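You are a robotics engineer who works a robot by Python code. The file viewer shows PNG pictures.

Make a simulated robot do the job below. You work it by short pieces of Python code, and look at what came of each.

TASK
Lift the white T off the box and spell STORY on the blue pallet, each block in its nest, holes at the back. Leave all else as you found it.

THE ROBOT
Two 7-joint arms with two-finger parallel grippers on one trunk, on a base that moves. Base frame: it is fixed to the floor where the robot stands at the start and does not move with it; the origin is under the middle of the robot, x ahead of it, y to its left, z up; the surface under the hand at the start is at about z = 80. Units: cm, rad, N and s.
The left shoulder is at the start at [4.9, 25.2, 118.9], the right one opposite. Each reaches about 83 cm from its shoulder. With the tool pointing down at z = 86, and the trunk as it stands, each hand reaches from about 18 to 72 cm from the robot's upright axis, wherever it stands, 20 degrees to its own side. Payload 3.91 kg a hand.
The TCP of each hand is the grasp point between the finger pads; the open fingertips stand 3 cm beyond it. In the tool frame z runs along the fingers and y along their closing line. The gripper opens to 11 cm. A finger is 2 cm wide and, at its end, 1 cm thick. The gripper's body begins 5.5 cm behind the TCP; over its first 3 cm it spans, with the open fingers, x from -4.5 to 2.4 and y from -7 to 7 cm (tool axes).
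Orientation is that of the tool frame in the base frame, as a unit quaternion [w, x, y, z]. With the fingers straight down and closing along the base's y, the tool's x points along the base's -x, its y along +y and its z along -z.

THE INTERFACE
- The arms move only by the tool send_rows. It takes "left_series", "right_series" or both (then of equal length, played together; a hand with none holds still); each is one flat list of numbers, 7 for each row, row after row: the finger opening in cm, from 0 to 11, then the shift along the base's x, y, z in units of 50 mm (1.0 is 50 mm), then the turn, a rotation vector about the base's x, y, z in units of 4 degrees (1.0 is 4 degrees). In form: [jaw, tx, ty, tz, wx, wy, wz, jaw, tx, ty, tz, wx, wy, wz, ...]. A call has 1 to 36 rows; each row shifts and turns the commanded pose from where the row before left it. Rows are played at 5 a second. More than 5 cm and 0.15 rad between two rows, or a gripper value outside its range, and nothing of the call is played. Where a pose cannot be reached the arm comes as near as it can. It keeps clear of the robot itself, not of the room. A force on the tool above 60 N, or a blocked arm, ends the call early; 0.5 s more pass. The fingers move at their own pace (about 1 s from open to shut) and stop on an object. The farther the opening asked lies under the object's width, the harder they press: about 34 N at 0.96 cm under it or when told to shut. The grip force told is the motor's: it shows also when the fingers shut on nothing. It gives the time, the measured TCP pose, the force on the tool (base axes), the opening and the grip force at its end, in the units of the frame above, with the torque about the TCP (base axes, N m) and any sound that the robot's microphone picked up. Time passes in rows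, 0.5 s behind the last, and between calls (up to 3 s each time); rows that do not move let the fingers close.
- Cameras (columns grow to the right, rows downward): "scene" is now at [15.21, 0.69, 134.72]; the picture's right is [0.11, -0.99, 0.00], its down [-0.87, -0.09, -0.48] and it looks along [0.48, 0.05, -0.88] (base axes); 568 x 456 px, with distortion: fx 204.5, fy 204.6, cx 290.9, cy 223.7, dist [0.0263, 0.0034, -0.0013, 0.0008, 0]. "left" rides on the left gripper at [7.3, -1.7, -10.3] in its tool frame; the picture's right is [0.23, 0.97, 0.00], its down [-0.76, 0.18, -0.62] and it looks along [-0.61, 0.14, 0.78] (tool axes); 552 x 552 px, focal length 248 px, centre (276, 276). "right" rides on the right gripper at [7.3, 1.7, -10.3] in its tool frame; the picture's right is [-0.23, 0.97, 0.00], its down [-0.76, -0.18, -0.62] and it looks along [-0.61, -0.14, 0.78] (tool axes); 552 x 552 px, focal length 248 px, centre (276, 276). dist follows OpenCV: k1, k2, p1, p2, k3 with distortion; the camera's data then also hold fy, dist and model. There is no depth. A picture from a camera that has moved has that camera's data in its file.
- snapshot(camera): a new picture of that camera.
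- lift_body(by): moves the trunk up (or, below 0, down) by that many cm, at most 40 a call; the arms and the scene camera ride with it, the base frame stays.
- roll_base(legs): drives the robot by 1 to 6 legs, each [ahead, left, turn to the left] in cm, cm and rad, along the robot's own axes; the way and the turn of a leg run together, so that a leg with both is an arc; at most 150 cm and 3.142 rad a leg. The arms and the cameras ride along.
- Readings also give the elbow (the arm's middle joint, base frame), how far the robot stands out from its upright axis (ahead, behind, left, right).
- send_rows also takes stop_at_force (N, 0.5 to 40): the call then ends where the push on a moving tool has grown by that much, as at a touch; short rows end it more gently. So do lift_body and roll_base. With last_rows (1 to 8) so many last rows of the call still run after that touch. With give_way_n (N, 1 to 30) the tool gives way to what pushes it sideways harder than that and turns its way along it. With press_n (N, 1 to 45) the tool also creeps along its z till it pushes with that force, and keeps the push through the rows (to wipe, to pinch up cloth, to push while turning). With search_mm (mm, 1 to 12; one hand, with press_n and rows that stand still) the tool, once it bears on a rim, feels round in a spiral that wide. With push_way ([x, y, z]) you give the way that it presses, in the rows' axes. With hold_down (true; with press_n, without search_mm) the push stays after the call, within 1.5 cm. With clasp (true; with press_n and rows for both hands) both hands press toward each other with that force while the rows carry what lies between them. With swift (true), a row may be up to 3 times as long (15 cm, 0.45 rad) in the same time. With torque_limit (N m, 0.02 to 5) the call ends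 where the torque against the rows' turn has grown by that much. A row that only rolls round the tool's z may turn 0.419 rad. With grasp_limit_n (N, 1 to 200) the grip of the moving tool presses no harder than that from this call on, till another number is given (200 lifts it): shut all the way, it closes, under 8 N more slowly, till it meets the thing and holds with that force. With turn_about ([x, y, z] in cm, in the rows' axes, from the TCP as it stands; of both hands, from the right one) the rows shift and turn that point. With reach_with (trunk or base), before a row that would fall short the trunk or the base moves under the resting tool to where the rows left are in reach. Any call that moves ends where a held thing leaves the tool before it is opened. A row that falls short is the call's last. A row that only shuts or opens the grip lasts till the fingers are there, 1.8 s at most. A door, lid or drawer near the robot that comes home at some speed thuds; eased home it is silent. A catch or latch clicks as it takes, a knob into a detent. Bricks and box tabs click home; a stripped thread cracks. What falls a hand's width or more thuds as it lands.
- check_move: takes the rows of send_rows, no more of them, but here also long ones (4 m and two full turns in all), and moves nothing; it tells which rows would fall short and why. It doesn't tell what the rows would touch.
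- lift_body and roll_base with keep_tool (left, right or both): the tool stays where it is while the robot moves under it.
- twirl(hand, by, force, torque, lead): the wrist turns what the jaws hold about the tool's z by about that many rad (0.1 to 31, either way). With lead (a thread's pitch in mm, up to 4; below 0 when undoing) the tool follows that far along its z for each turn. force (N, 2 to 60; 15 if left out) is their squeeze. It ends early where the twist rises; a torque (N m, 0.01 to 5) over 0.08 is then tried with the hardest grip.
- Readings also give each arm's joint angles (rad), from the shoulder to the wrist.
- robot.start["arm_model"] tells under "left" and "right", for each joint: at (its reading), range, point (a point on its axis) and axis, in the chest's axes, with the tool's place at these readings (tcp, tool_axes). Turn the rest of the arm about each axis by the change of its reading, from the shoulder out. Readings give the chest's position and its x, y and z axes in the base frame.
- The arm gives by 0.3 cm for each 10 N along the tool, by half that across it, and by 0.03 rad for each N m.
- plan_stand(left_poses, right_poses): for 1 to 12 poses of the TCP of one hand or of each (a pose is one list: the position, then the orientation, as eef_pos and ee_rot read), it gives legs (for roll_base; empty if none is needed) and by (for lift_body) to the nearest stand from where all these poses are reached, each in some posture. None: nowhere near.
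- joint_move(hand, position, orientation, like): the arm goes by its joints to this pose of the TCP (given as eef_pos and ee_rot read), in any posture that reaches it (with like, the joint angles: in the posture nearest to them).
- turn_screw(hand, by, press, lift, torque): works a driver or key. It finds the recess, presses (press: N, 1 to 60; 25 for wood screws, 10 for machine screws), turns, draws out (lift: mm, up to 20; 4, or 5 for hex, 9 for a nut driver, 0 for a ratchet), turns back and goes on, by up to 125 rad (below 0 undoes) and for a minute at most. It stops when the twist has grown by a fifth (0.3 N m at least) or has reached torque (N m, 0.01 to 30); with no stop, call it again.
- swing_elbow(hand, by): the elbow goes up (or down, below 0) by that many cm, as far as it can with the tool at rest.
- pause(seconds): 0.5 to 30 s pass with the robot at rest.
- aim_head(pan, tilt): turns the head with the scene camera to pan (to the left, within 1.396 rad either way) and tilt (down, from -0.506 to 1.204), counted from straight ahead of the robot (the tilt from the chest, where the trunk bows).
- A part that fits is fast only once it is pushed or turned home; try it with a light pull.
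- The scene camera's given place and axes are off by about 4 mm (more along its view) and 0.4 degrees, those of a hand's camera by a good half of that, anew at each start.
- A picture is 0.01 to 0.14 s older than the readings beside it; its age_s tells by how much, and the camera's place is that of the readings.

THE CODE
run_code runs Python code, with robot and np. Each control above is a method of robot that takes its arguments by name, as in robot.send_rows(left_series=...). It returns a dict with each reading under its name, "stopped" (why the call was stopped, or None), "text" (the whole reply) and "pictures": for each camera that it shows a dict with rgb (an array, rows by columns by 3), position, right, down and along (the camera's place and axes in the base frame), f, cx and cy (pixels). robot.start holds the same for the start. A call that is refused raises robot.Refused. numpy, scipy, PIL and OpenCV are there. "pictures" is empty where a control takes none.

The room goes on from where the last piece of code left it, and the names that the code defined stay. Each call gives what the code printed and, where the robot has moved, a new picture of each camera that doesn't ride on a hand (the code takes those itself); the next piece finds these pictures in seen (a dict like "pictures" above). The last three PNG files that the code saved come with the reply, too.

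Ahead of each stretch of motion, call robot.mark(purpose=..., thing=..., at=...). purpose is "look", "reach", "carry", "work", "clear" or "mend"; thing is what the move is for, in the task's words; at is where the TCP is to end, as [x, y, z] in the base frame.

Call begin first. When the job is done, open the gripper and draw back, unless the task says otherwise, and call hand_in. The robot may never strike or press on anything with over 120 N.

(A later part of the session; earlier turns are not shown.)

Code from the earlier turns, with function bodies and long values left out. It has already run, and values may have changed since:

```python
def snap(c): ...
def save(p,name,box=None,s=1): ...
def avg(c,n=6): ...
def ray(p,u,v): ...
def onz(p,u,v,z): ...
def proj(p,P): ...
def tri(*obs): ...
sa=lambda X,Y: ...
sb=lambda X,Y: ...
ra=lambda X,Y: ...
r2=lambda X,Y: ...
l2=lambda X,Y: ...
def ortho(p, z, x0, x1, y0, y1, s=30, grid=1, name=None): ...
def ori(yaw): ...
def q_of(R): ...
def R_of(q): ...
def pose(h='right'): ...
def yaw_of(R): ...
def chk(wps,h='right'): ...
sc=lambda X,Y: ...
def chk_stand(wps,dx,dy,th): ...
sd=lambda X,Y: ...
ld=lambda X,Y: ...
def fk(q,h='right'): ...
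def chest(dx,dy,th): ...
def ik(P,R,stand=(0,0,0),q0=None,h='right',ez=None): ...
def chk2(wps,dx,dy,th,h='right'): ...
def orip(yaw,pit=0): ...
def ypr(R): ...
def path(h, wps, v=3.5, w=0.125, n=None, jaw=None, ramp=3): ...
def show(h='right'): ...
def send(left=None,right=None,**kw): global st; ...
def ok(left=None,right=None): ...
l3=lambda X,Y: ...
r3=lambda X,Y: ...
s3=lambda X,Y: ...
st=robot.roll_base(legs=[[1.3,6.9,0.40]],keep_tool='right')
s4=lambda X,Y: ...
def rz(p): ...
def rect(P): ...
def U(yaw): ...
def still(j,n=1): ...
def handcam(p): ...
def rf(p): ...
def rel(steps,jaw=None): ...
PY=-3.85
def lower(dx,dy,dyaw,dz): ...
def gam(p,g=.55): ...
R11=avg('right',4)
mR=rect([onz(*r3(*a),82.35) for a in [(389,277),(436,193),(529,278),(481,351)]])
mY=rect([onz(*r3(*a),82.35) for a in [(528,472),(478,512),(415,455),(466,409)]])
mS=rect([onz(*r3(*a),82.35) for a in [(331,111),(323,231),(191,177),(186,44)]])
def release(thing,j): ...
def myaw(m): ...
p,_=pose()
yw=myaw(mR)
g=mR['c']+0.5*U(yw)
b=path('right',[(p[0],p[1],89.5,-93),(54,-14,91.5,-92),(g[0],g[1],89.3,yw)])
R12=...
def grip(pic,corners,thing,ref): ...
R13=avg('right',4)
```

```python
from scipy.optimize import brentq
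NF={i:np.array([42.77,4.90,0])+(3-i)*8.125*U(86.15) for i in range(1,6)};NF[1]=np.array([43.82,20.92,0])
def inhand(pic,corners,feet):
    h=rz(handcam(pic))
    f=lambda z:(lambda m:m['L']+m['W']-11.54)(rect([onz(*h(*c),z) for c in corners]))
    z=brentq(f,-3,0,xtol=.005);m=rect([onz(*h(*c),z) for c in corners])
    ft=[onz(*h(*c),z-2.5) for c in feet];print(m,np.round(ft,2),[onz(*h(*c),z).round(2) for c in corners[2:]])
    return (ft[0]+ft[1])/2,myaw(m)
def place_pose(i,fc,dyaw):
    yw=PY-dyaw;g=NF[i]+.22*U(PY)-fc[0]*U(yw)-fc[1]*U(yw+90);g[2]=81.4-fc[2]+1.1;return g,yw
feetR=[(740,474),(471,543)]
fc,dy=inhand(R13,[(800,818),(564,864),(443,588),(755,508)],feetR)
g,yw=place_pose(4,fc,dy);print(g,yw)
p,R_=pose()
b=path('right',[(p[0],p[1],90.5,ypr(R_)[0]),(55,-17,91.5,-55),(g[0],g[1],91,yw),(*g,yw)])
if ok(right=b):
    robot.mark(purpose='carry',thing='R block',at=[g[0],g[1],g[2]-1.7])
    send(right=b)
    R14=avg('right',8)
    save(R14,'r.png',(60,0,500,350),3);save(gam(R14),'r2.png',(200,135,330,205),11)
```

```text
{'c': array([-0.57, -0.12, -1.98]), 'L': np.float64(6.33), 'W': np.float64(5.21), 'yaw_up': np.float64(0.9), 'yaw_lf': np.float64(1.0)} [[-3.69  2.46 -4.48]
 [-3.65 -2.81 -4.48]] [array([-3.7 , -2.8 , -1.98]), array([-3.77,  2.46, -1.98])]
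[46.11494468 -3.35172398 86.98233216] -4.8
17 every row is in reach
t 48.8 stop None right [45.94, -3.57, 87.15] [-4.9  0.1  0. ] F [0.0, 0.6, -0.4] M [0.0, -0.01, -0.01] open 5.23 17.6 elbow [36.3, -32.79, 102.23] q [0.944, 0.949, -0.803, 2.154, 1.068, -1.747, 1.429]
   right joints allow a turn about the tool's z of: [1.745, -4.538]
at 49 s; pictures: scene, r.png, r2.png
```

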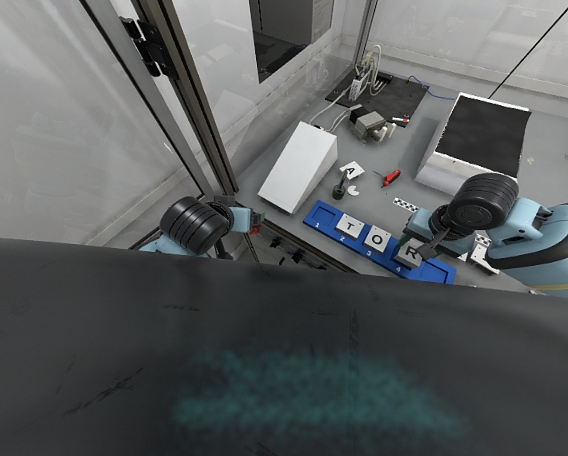

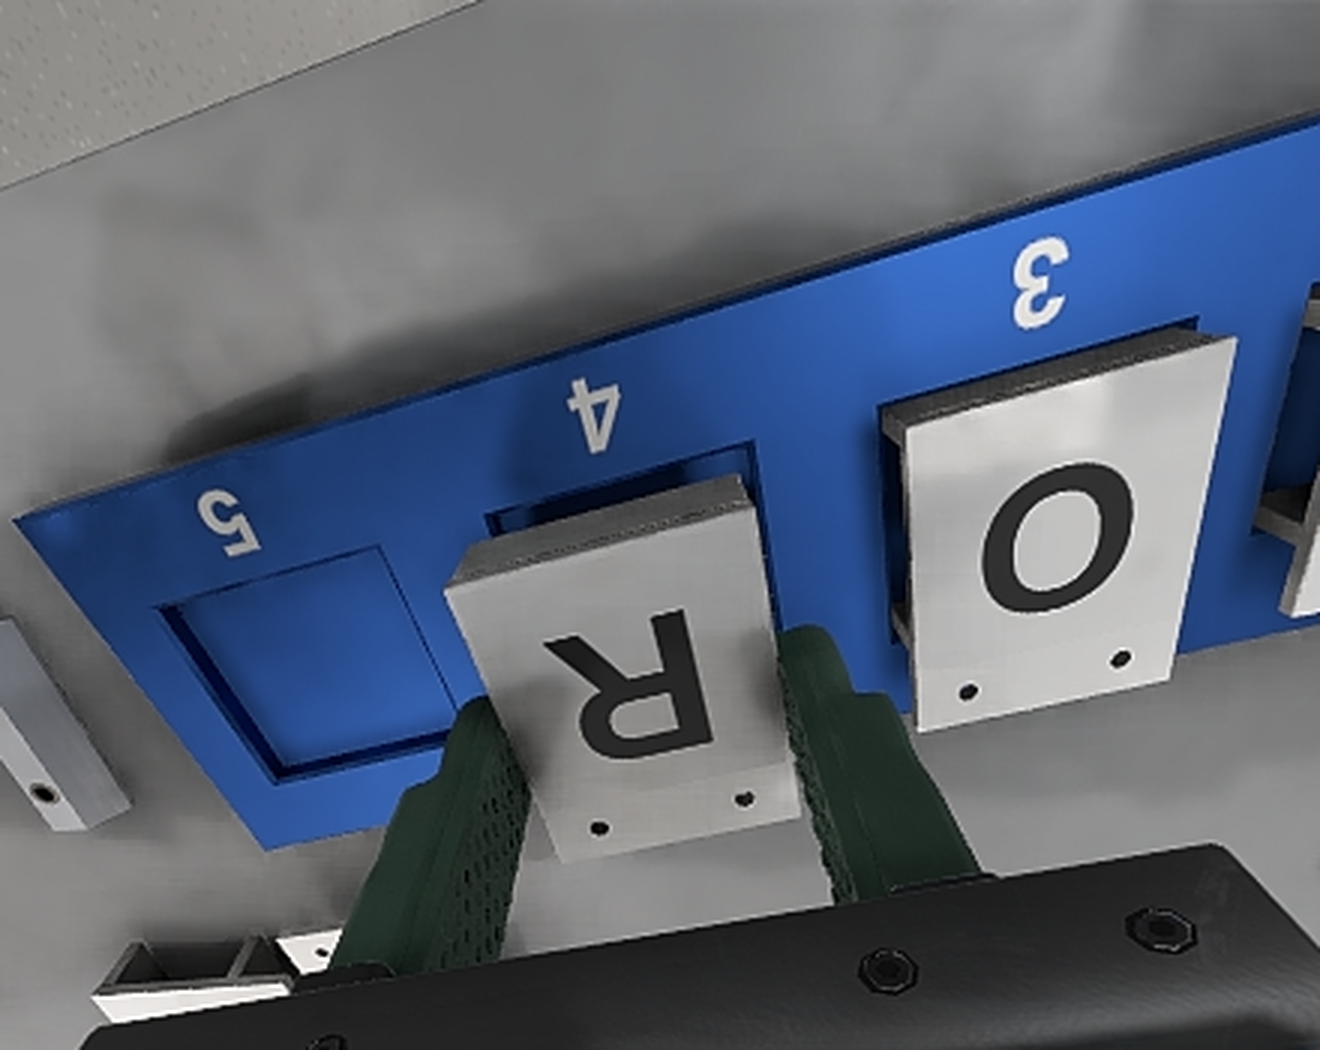

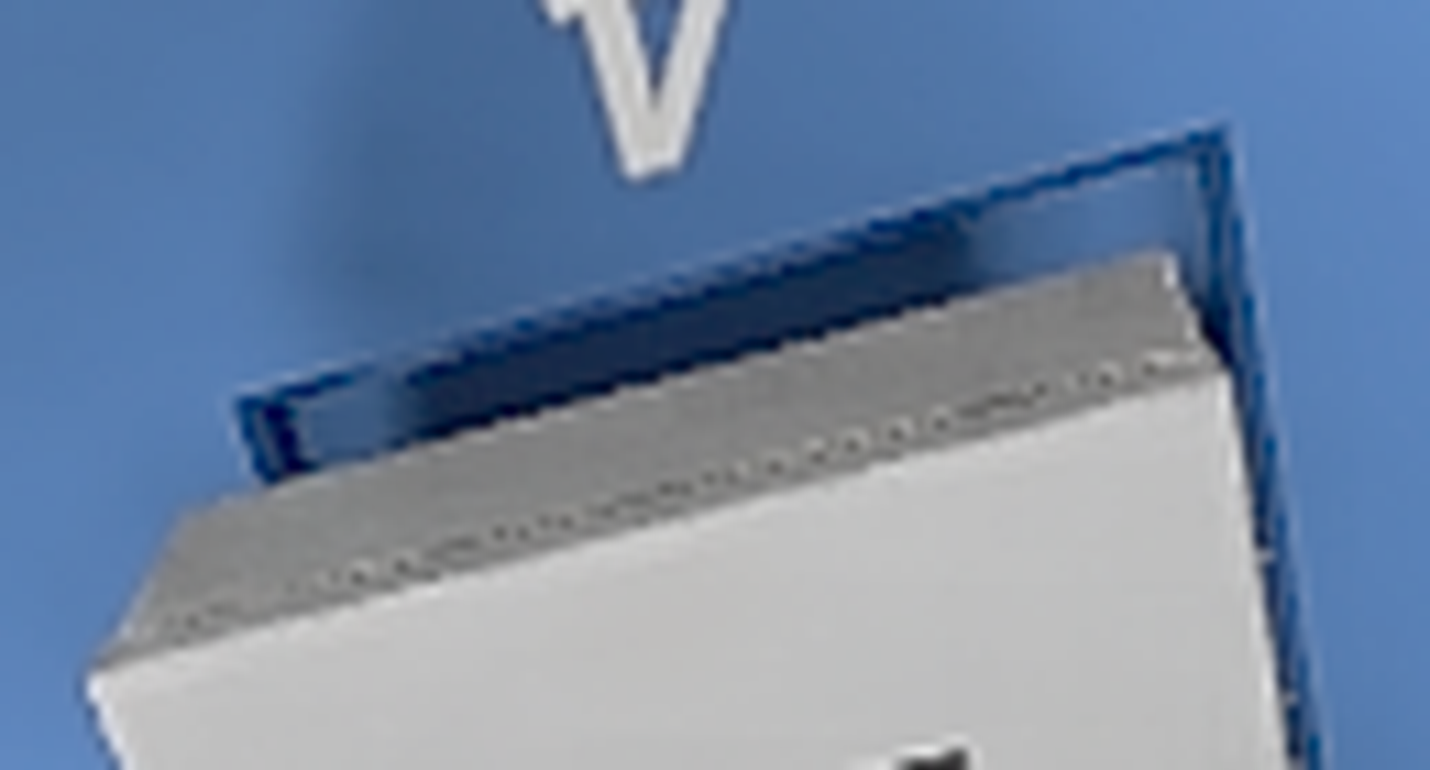

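```python
def zz(p): return lambda X,Y:(p,200+X/11-.5,135+Y/11-.5)
def zfit(a,b,d): return brentq(lambda z:np.linalg.norm(onz(*a,z)-onz(*b,z))-d,78,88)
def offset(pic,nest,feet,zp,zf):
    f=zz(pic);n=[onz(*f(*c),zp) for c in nest];t=[onz(*f(*c),zf) for c in feet]
    ang=lambda e:np.degrees(np.arctan2(-(e[0]-e[1])[0],(e[0]-e[1])[1]))
    d=(n[0]+n[1])/2+.22*U(PY)-(t[0]+t[1])/2
    print('nest',np.round(n,2),round(np.linalg.norm(n[0]-n[1]),2),round(ang(n),1),'foot',np.round(t,2),round(np.linalg.norm(t[0]-t[1]),2),round(ang(t),1),'shift',d.round(2));return d,ang(n)-ang(t)
zp=zfit(rz(R14)(1199,315),rz(R14)(152,608),21.91);print(zp)
d,da=offset(R14,[(1228,124),(231,400)],[(1168,251),(183,515)],zp,pose()[0][2]-4.42)
print(rect([onz(*rz(R14)(*c),pose()[0][2]-1.95) for c in [(800,818),(564,864),(444,592),(755,509)]]))
print('O',rect([onz(*rz(R14)(*c),zp+1.9) for c in [(1170,680),(918,732),(904,427),(1237,338)]]))
```

```text
81.0020176522513
nest [[42.56 -0.23 81.  ]
 [42.17 -5.97 81.  ]] 5.75 -3.8 foot [[42.63 -0.75 82.73]
 [42.27 -5.96 82.73]] 5.23 -3.9 shift [ 0.14  0.24 -1.73]
{'c': array([45.51, -3.53, 85.2 ]), 'L': np.float64(6.24), 'W': np.float64(5.17), 'yaw_up': np.float64(-4.1), 'yaw_lf': np.float64(-3.7)}
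O {'c': array([46.1,  4.6, 82.9]), 'L': np.float64(6.34), 'W': np.float64(5.27), 'yaw_up': np.float64(-3.3), 'yaw_lf': np.float64(-4.0)}
at 49 s; pictures: none, as the robot has not moved
```

```python
def lower(dx,dy,dyaw,dz):
    s=[[dx*.6,dy*.6,-.3,dyaw*.6],[dx*.4,dy*.4,-.35,dyaw*.4]];rest=dz-.65-.2;n=int(np.ceil(rest/.3))
    s+=[[0,0,-rest/n]]*n+[[0,0,-.15]]*4
    robot.mark(purpose='carry',thing=THING,at=(pose()[0]+[dx,dy,-dz]).round(2).tolist())
    send(right=rel(s),stop_at_force=7)
THING='R block';lower(.11,.25,0,2.05)
R15=avg('right',6)
save(R15,'r.png',(60,0,500,350),3);save(gam(R15),'r2.png',(200,135,330,205),11)
```

```text
t 50.6 stop stopped in row 7 (right hand): the force on the tool changed by as much as was asked; the commanded pose now lies on the row's line, as far along as the tool got right [46.2, -3.19, 85.59] [-5.   0.1 -0.1] F [0.4, -0.3, 0.4] M [-0.03, 0.0, -0.01] open 5.23 17.8 elbow [36.16, -32.41, 101.39] q [0.929, 0.927, -0.82, 2.124, 1.031, -1.724, 1.419]
   right joints allow a turn about the tool's z of: [1.745, -4.538]
   stopped in row 7 (right hand): the force on the tool changed by as much as was asked; the commanded pose now lies on the row's line, as far along as the tool got
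at 51 s; pictures: scene, r.png, r2.png
```

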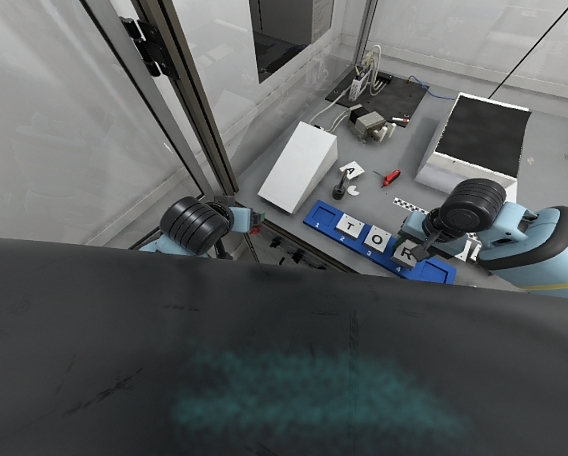

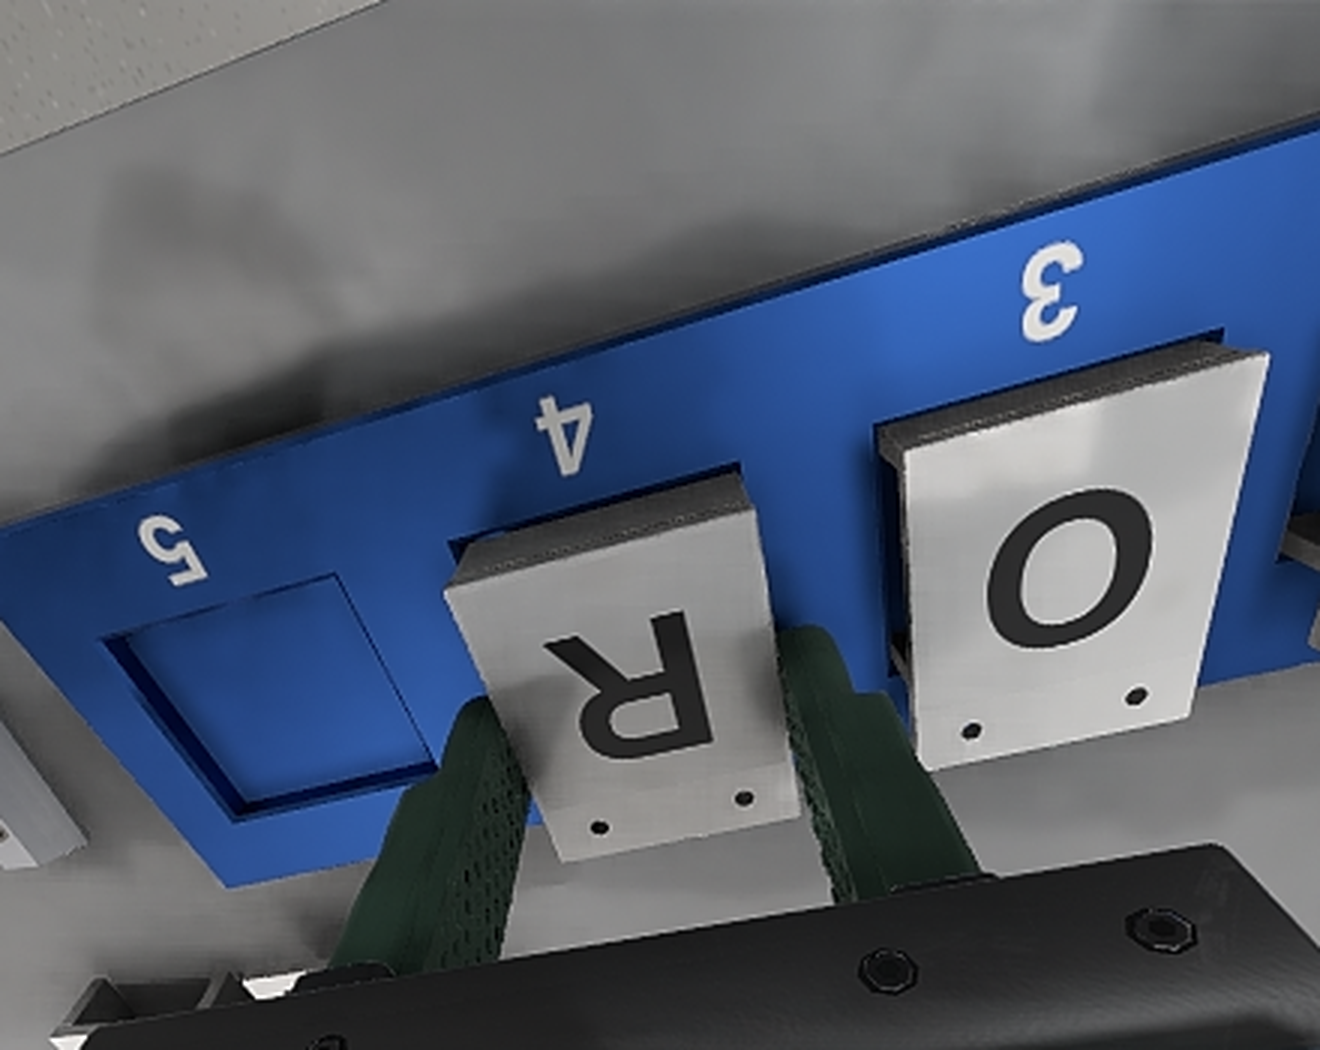

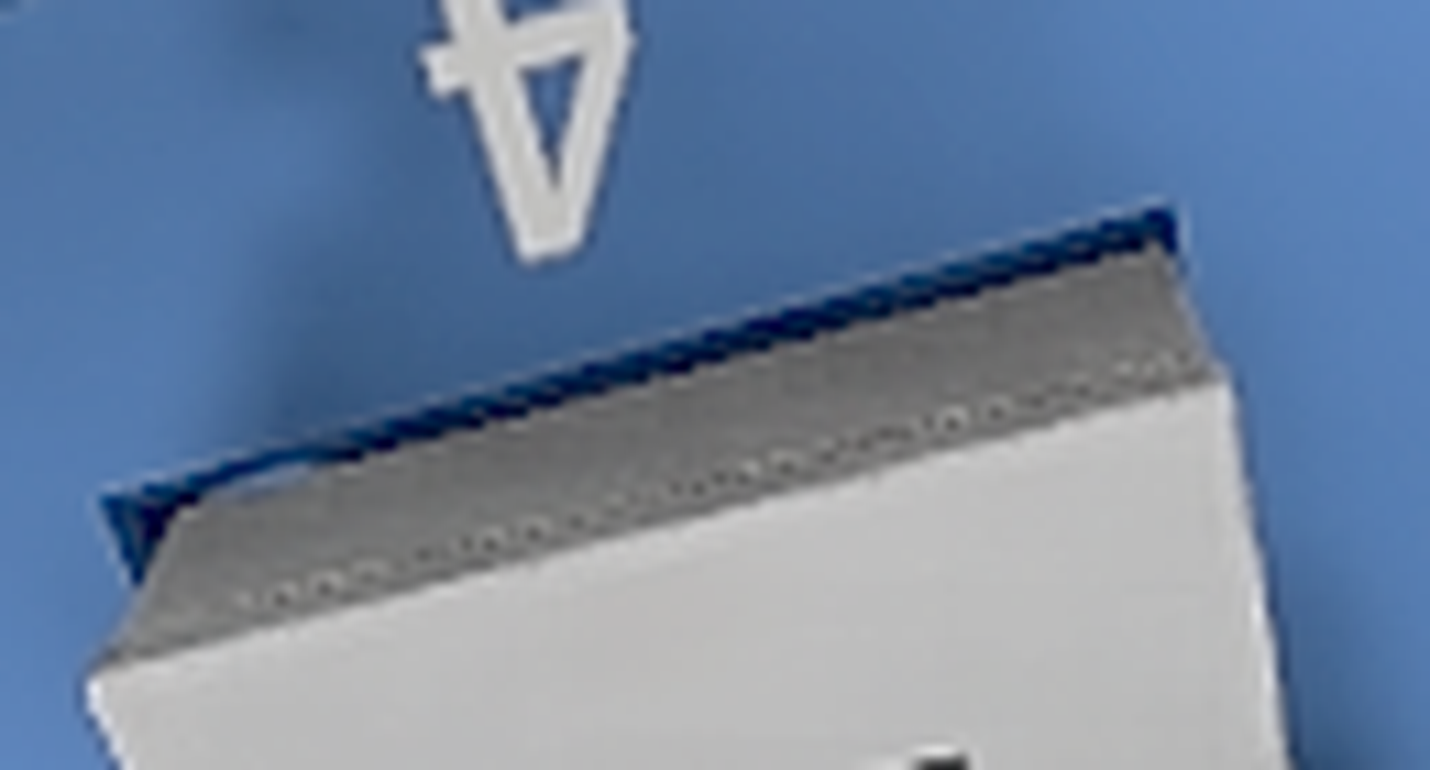

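```python
def topz(pic,corners,f=rz,LW=11.54):
    z=brentq(lambda z:(lambda m:m['L']+m['W']-LW)(rect([onz(*f(pic)(*c),z) for c in corners])),78,90,xtol=.005);return rect([onz(*f(pic)(*c),z) for c in corners])
print(topz(R15,[(800,817),(564,863),(444,592),(755,510)]),topz(R15,[(1191,715),(917,772),(904,449),(1270,352)]))
send(right=rel([(0,-.16,0),(0,0,-.2),(0,0,-.2),(0,0,-.2),(0,0,-.15),(0,0,-.15),(0,0,-.15)]),stop_at_force=7)
R15=avg('right',6)
save(R15,'r.png',(60,0,500,350),3);save(gam(R15),'r2.png',(200,135,330,205),11)
```

```text
{'c': array([45.59, -3.18, 83.64]), 'L': np.float64(6.3), 'W': np.float64(5.24), 'yaw_up': np.float64(-4.0), 'yaw_lf': np.float64(-3.8)} {'c': array([45.93,  4.55, 83.1 ]), 'L': np.float64(6.29), 'W': np.float64(5.25), 'yaw_up': np.float64(-3.5), 'yaw_lf': np.float64(-3.6)}
t 52.7 stop stopped in row 7 (right hand): the force on the tool changed by as much as was asked; the commanded pose now lies on the row's line, as far along as the tool got right [46.11, -3.32, 85.0] [-5.   0.3  0.2] F [-0.2, -0.4, 1.4] M [0.03, 0.01, 0.02] open 5.23 17.6 elbow [36.26, -32.33, 101.58] q [0.916, 0.93, -0.824, 2.117, 1.018, -1.705, 1.412]
   right joints allow a turn about the tool's z of: [1.745, -4.538]
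   stopped in row 7 (right hand): the force on the tool changed by as much as was asked; the commanded pose now lies on the row's line, as far along as the tool got
at 53 s; pictures: scene, r.png, r2.png
```

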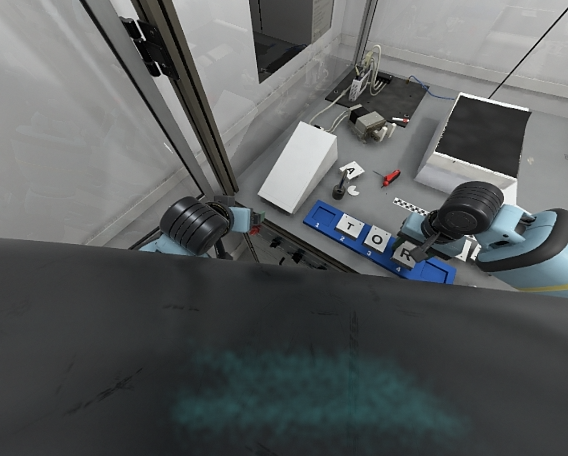

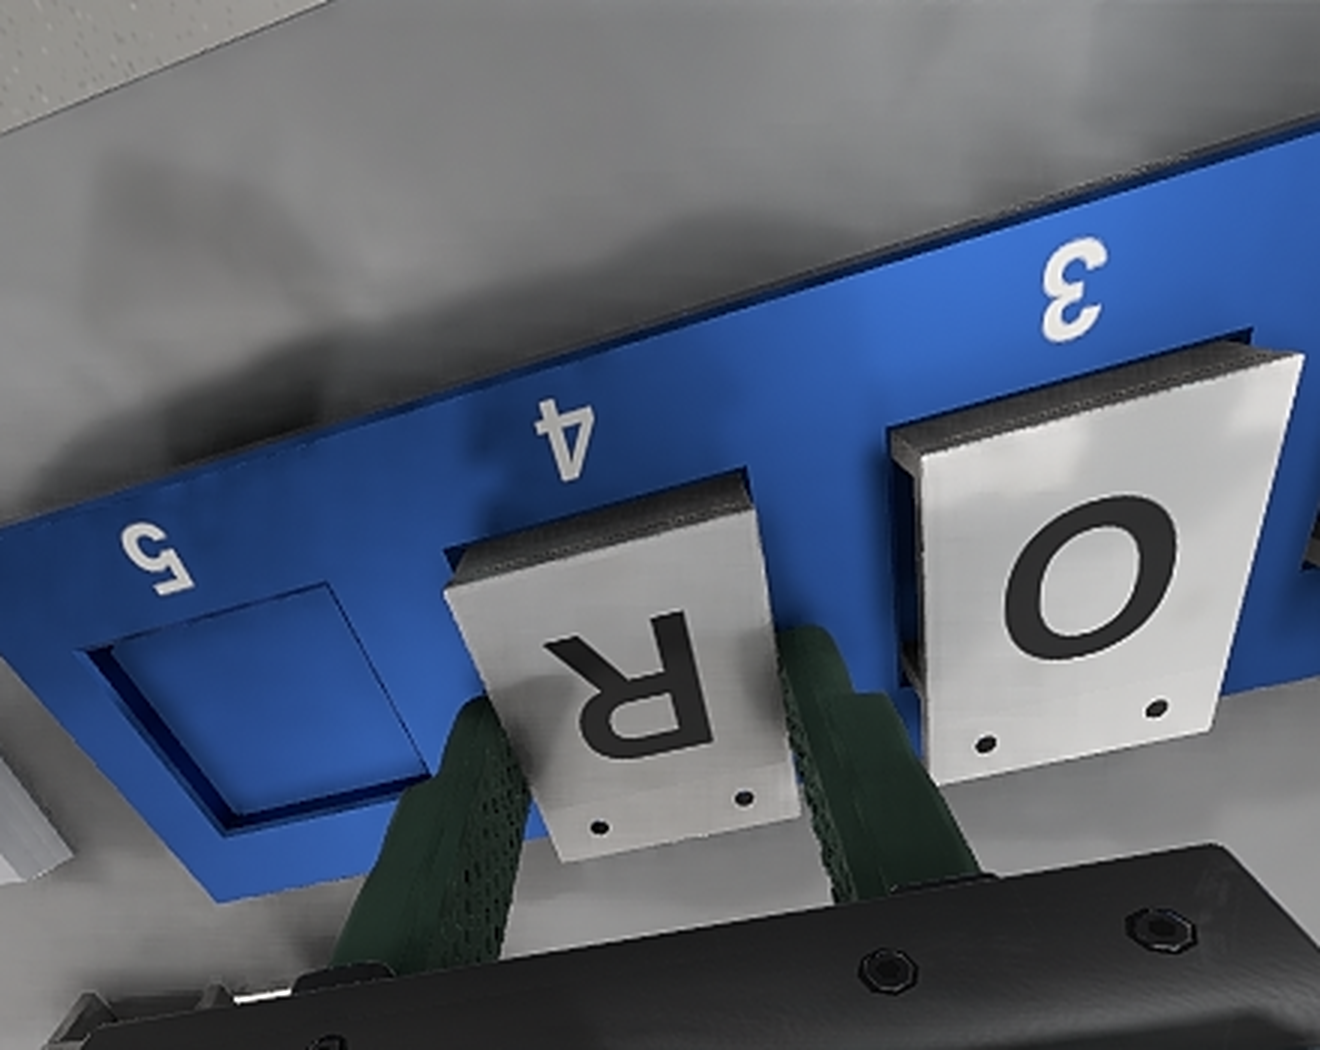

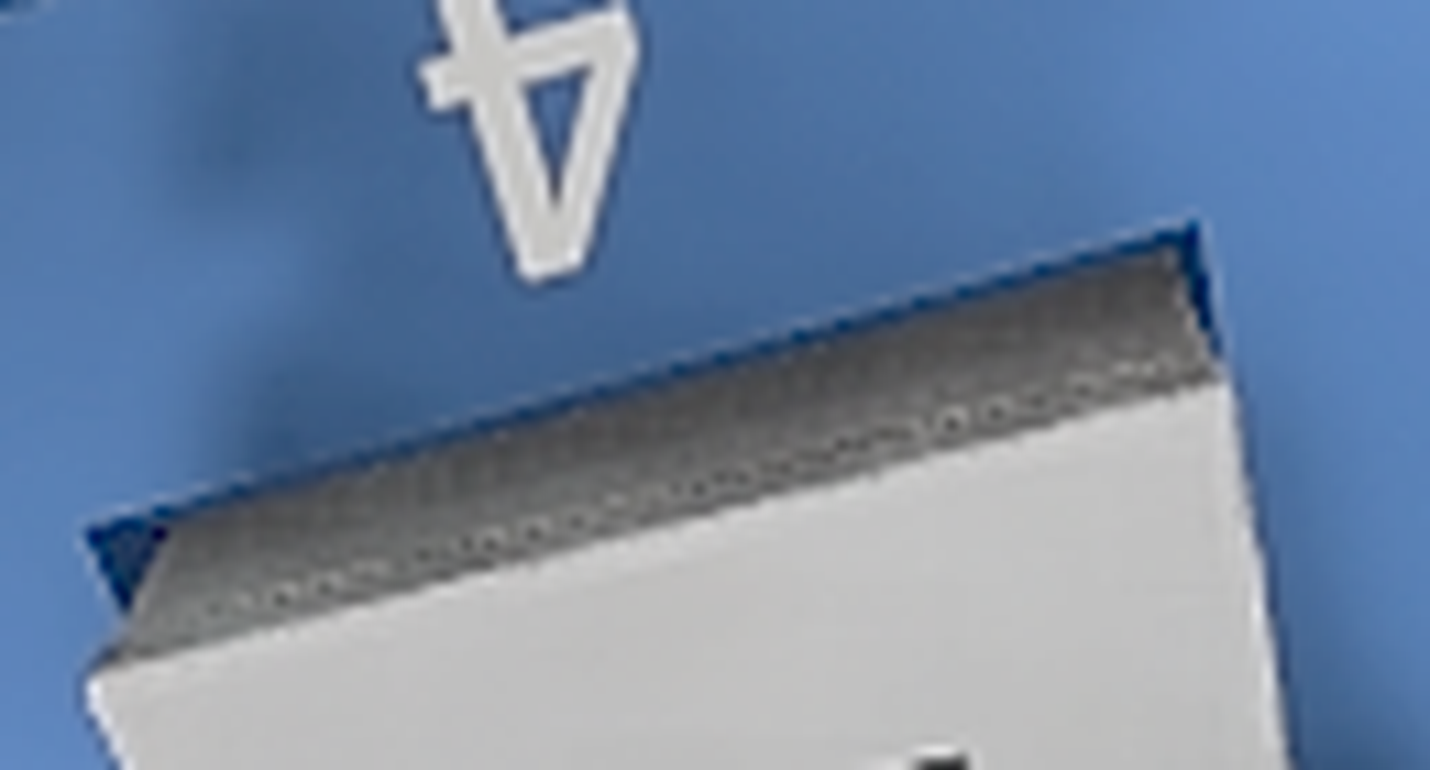

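```python
release('R block',6.6)
p,_=pose();yw=myaw(mY);g=mY['c']+0.5*U(yw)
b=path('right',[(p[0],p[1],91.5,-5),(60,-25,92,45),(g[0],g[1],89.3,yw)]);b[5:,0]=7.6
if ok(right=b):
    robot.mark(purpose='reach',thing='Y block',at=[g[0],g[1],84.1])
    send(right=b)
    R16=avg('right',4);S16=avg('scene',3)
    save(R16,'r.png',(60,0,500,350),3);save(S16,'s.png',(290,90,568,300),5)
```

```text
t 53.2 stop None right [46.12, -3.31, 85.0] [-5.   0.  -0.1] F [-0.3, 0.6, -0.1] M [0.03, 0.01, 0.02] open 6.64 0.0 elbow [36.11, -32.24, 101.2] q [0.92, 0.925, -0.824, 2.11, 1.025, -1.712, 1.41]
   right joints allow a turn about the tool's z of: [1.745, -4.538]
14 every row is in reach
t 56.5 stop None right [73.22, -28.22, 89.05] [67.7  0.3 -0. ] F [-0.4, -0.4, 0.3] M [-0.01, -0.04, 0.03] open 7.62 0.2 elbow [42.54, -29.37, 109.38] q [1.4, 0.911, -0.761, 0.768, 1.089, -1.58, -1.061]
   right joints allow a turn about the tool's z of: [4.189, -1.92]
at 56 s; pictures: scene, r.png, s.png
```

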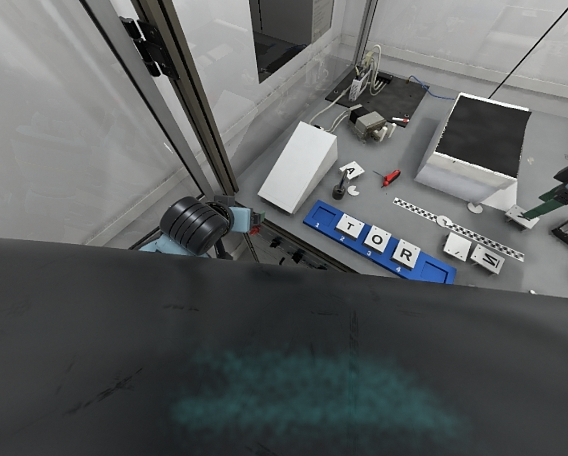

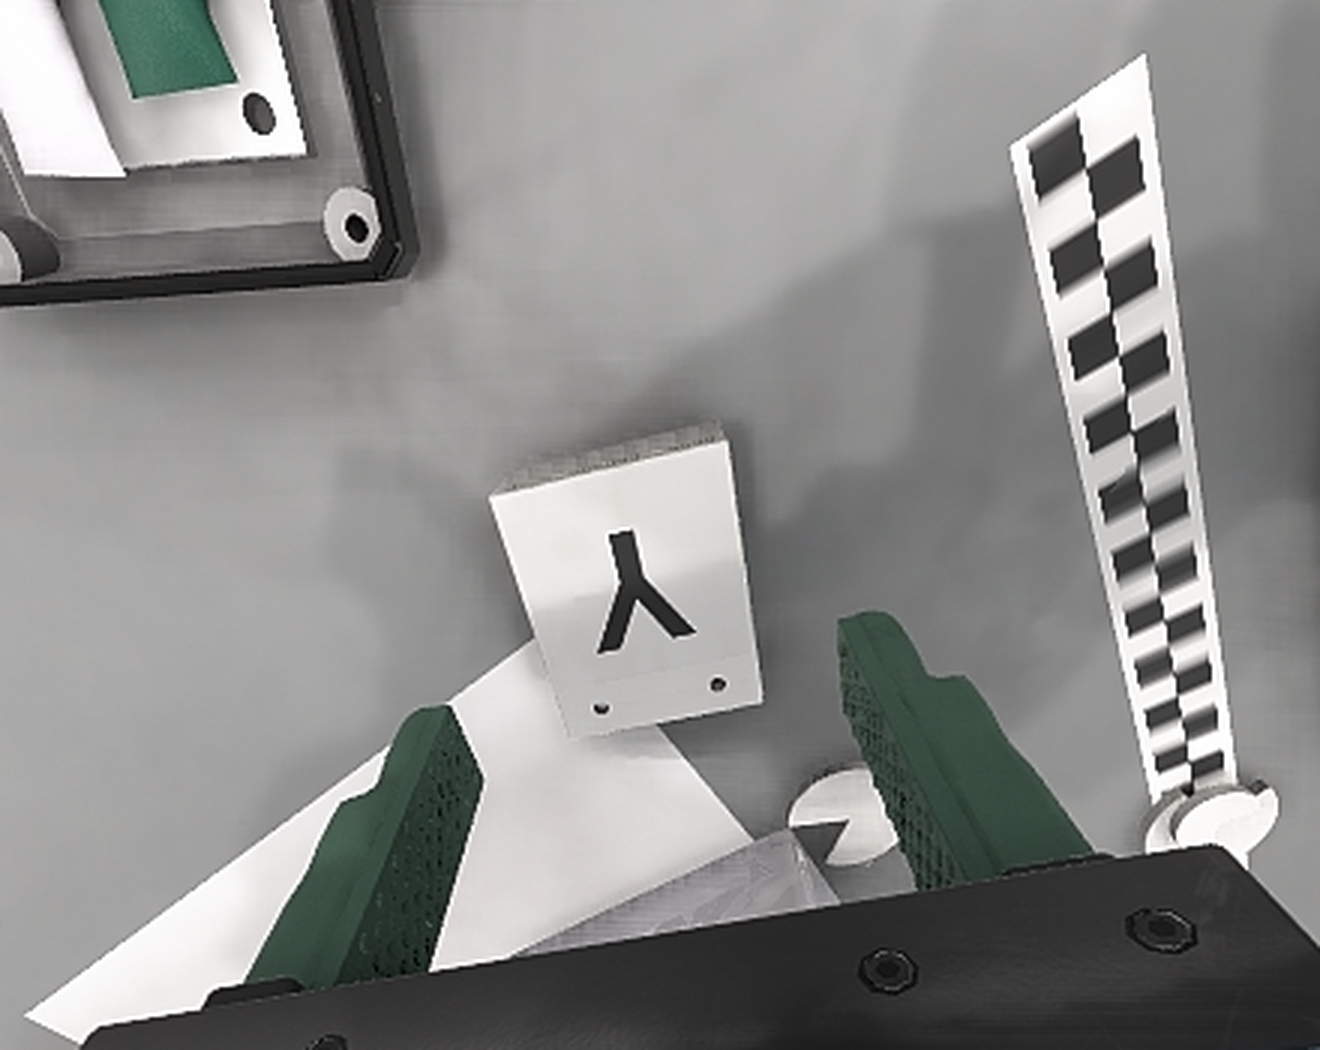

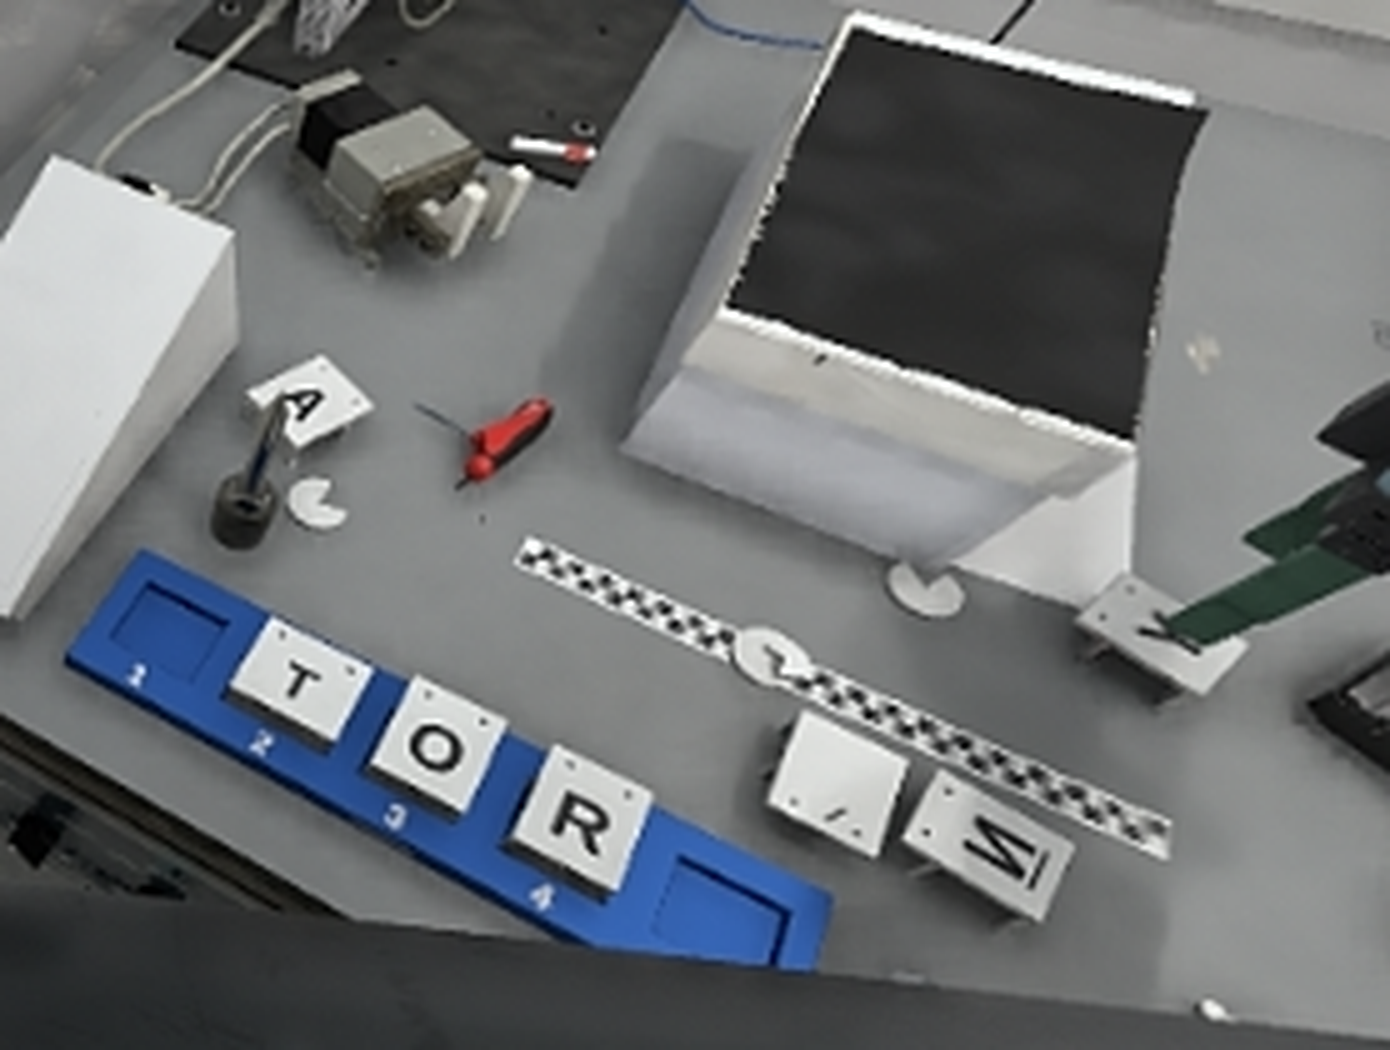

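```python
grip(R16,[(763,703),(571,739),(489,497),(728,440)],'Y block',mY)
R17=avg('right',6);save(R17,'r.png',(60,0,500,350),3);save(gam(R17,.8),'r2.png',(200,135,330,205),11)
```

```text
{'c': array([ 73.  , -28.8 ,  82.35]), 'L': np.float64(6.28), 'W': np.float64(5.19), 'yaw_up': np.float64(67.0), 'yaw_lf': np.float64(66.9)}
6 every row is in reach
t 59.0 stop None right [73.26, -28.57, 84.14] [66.7  0.1 -0.1] F [0.4, 0.6, 0.5] M [0.02, 0.01, 0.04] open 7.62 0.1 elbow [42.75, -27.57, 107.78] q [1.363, 0.845, -0.759, 0.632, 1.072, -1.47, -1.108]
   right joints allow a turn about the tool's z of: [4.189, -1.92]
t 60.2 stop None right [73.26, -28.56, 84.13] [66.7  0.1 -0.1] F [-0.1, 0.5, 0.0] M [0.02, -0.01, 0.0] open 5.21 18.5 elbow [42.75, -27.57, 107.78] q [1.363, 0.845, -0.759, 0.632, 1.072, -1.468, -1.108]
   right joints allow a turn about the tool's z of: [4.189, -1.92]
at 60 s; pictures: scene, r.png, r2.png
```

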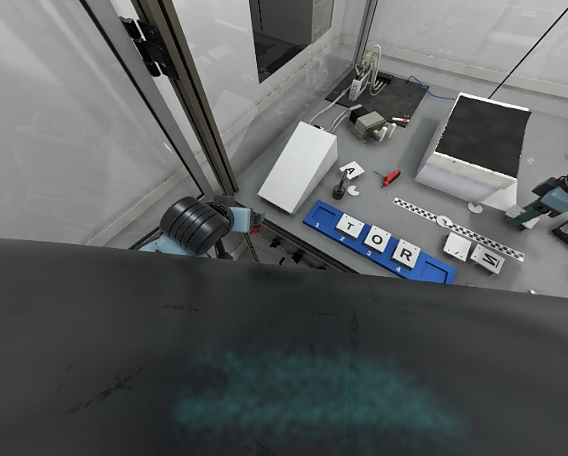

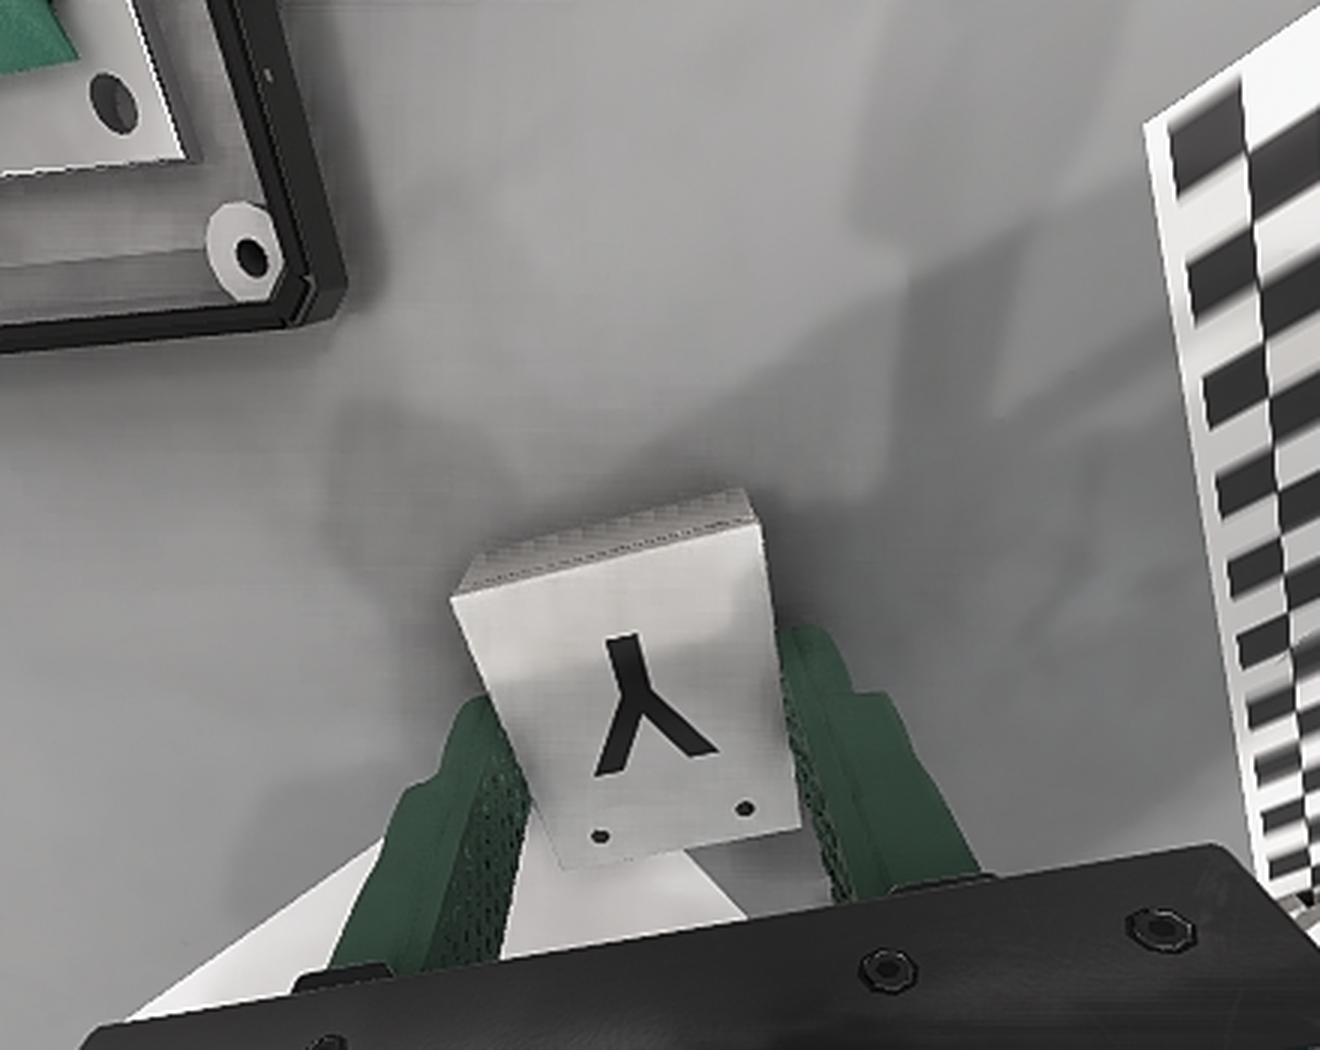

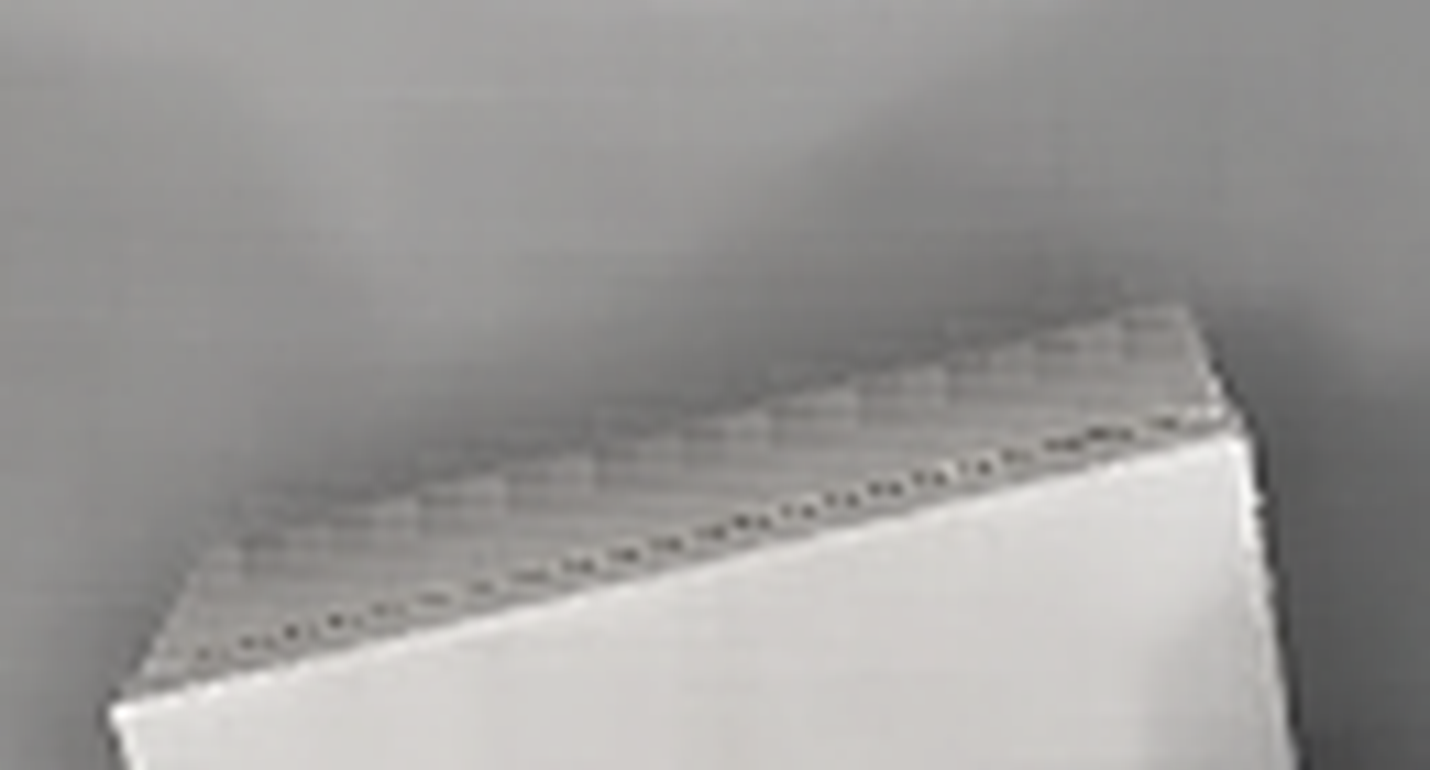

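```python
Yc=[(801,827),(565,872),(450,598),(761,522)]
fc,dy=inhand(R17,Yc,[(744,487),(476,553)])
g,yw=place_pose(5,fc,dy);g[2]-=.3;print(g,yw)
p,R_=pose()
b=path('right',[(p[0]-.3,p[1],90.5,ypr(R_)[0]),(59,-23,91.5,35),(g[0],g[1],91.5,yw),(g[0],g[1],88,yw),(*g,yw)],ramp=4)
if ok(right=b):
    robot.mark(purpose='carry',thing='Y block',at=[g[0],g[1],g[2]-1.6])
    send(right=b)
    R18=avg('right',8)
    save(R18,'r.png',(60,0,500,350),3);save(gam(R18),'r2.png',(200,135,330,205),11)
```

```text
{'c': array([-0.28,  0.02, -1.84]), 'L': np.float64(6.32), 'W': np.float64(5.22), 'yaw_up': np.float64(0.1), 'yaw_lf': np.float64(0.7)} [[-3.36  2.61 -4.34]
 [-3.35 -2.66 -4.34]] [array([-3.42, -2.61, -1.84]), array([-3.45,  2.64, -1.84])]
[ 45.24900405 -11.54895906  86.54210526] -4.25
16 every row is in reach
t 63.9 stop None right [45.18, -11.35, 86.66] [-4.5 -0.1 -0. ] F [0.0, -0.3, -0.8] M [0.0, 0.0, -0.01] open 5.21 17.7 elbow [32.82, -39.54, 107.81] q [0.789, 1.227, -0.728, 2.222, 1.154, -1.546, 1.323]
   right joints allow a turn about the tool's z of: [1.92, -4.363]
at 64 s; pictures: scene, r.png, r2.png
```

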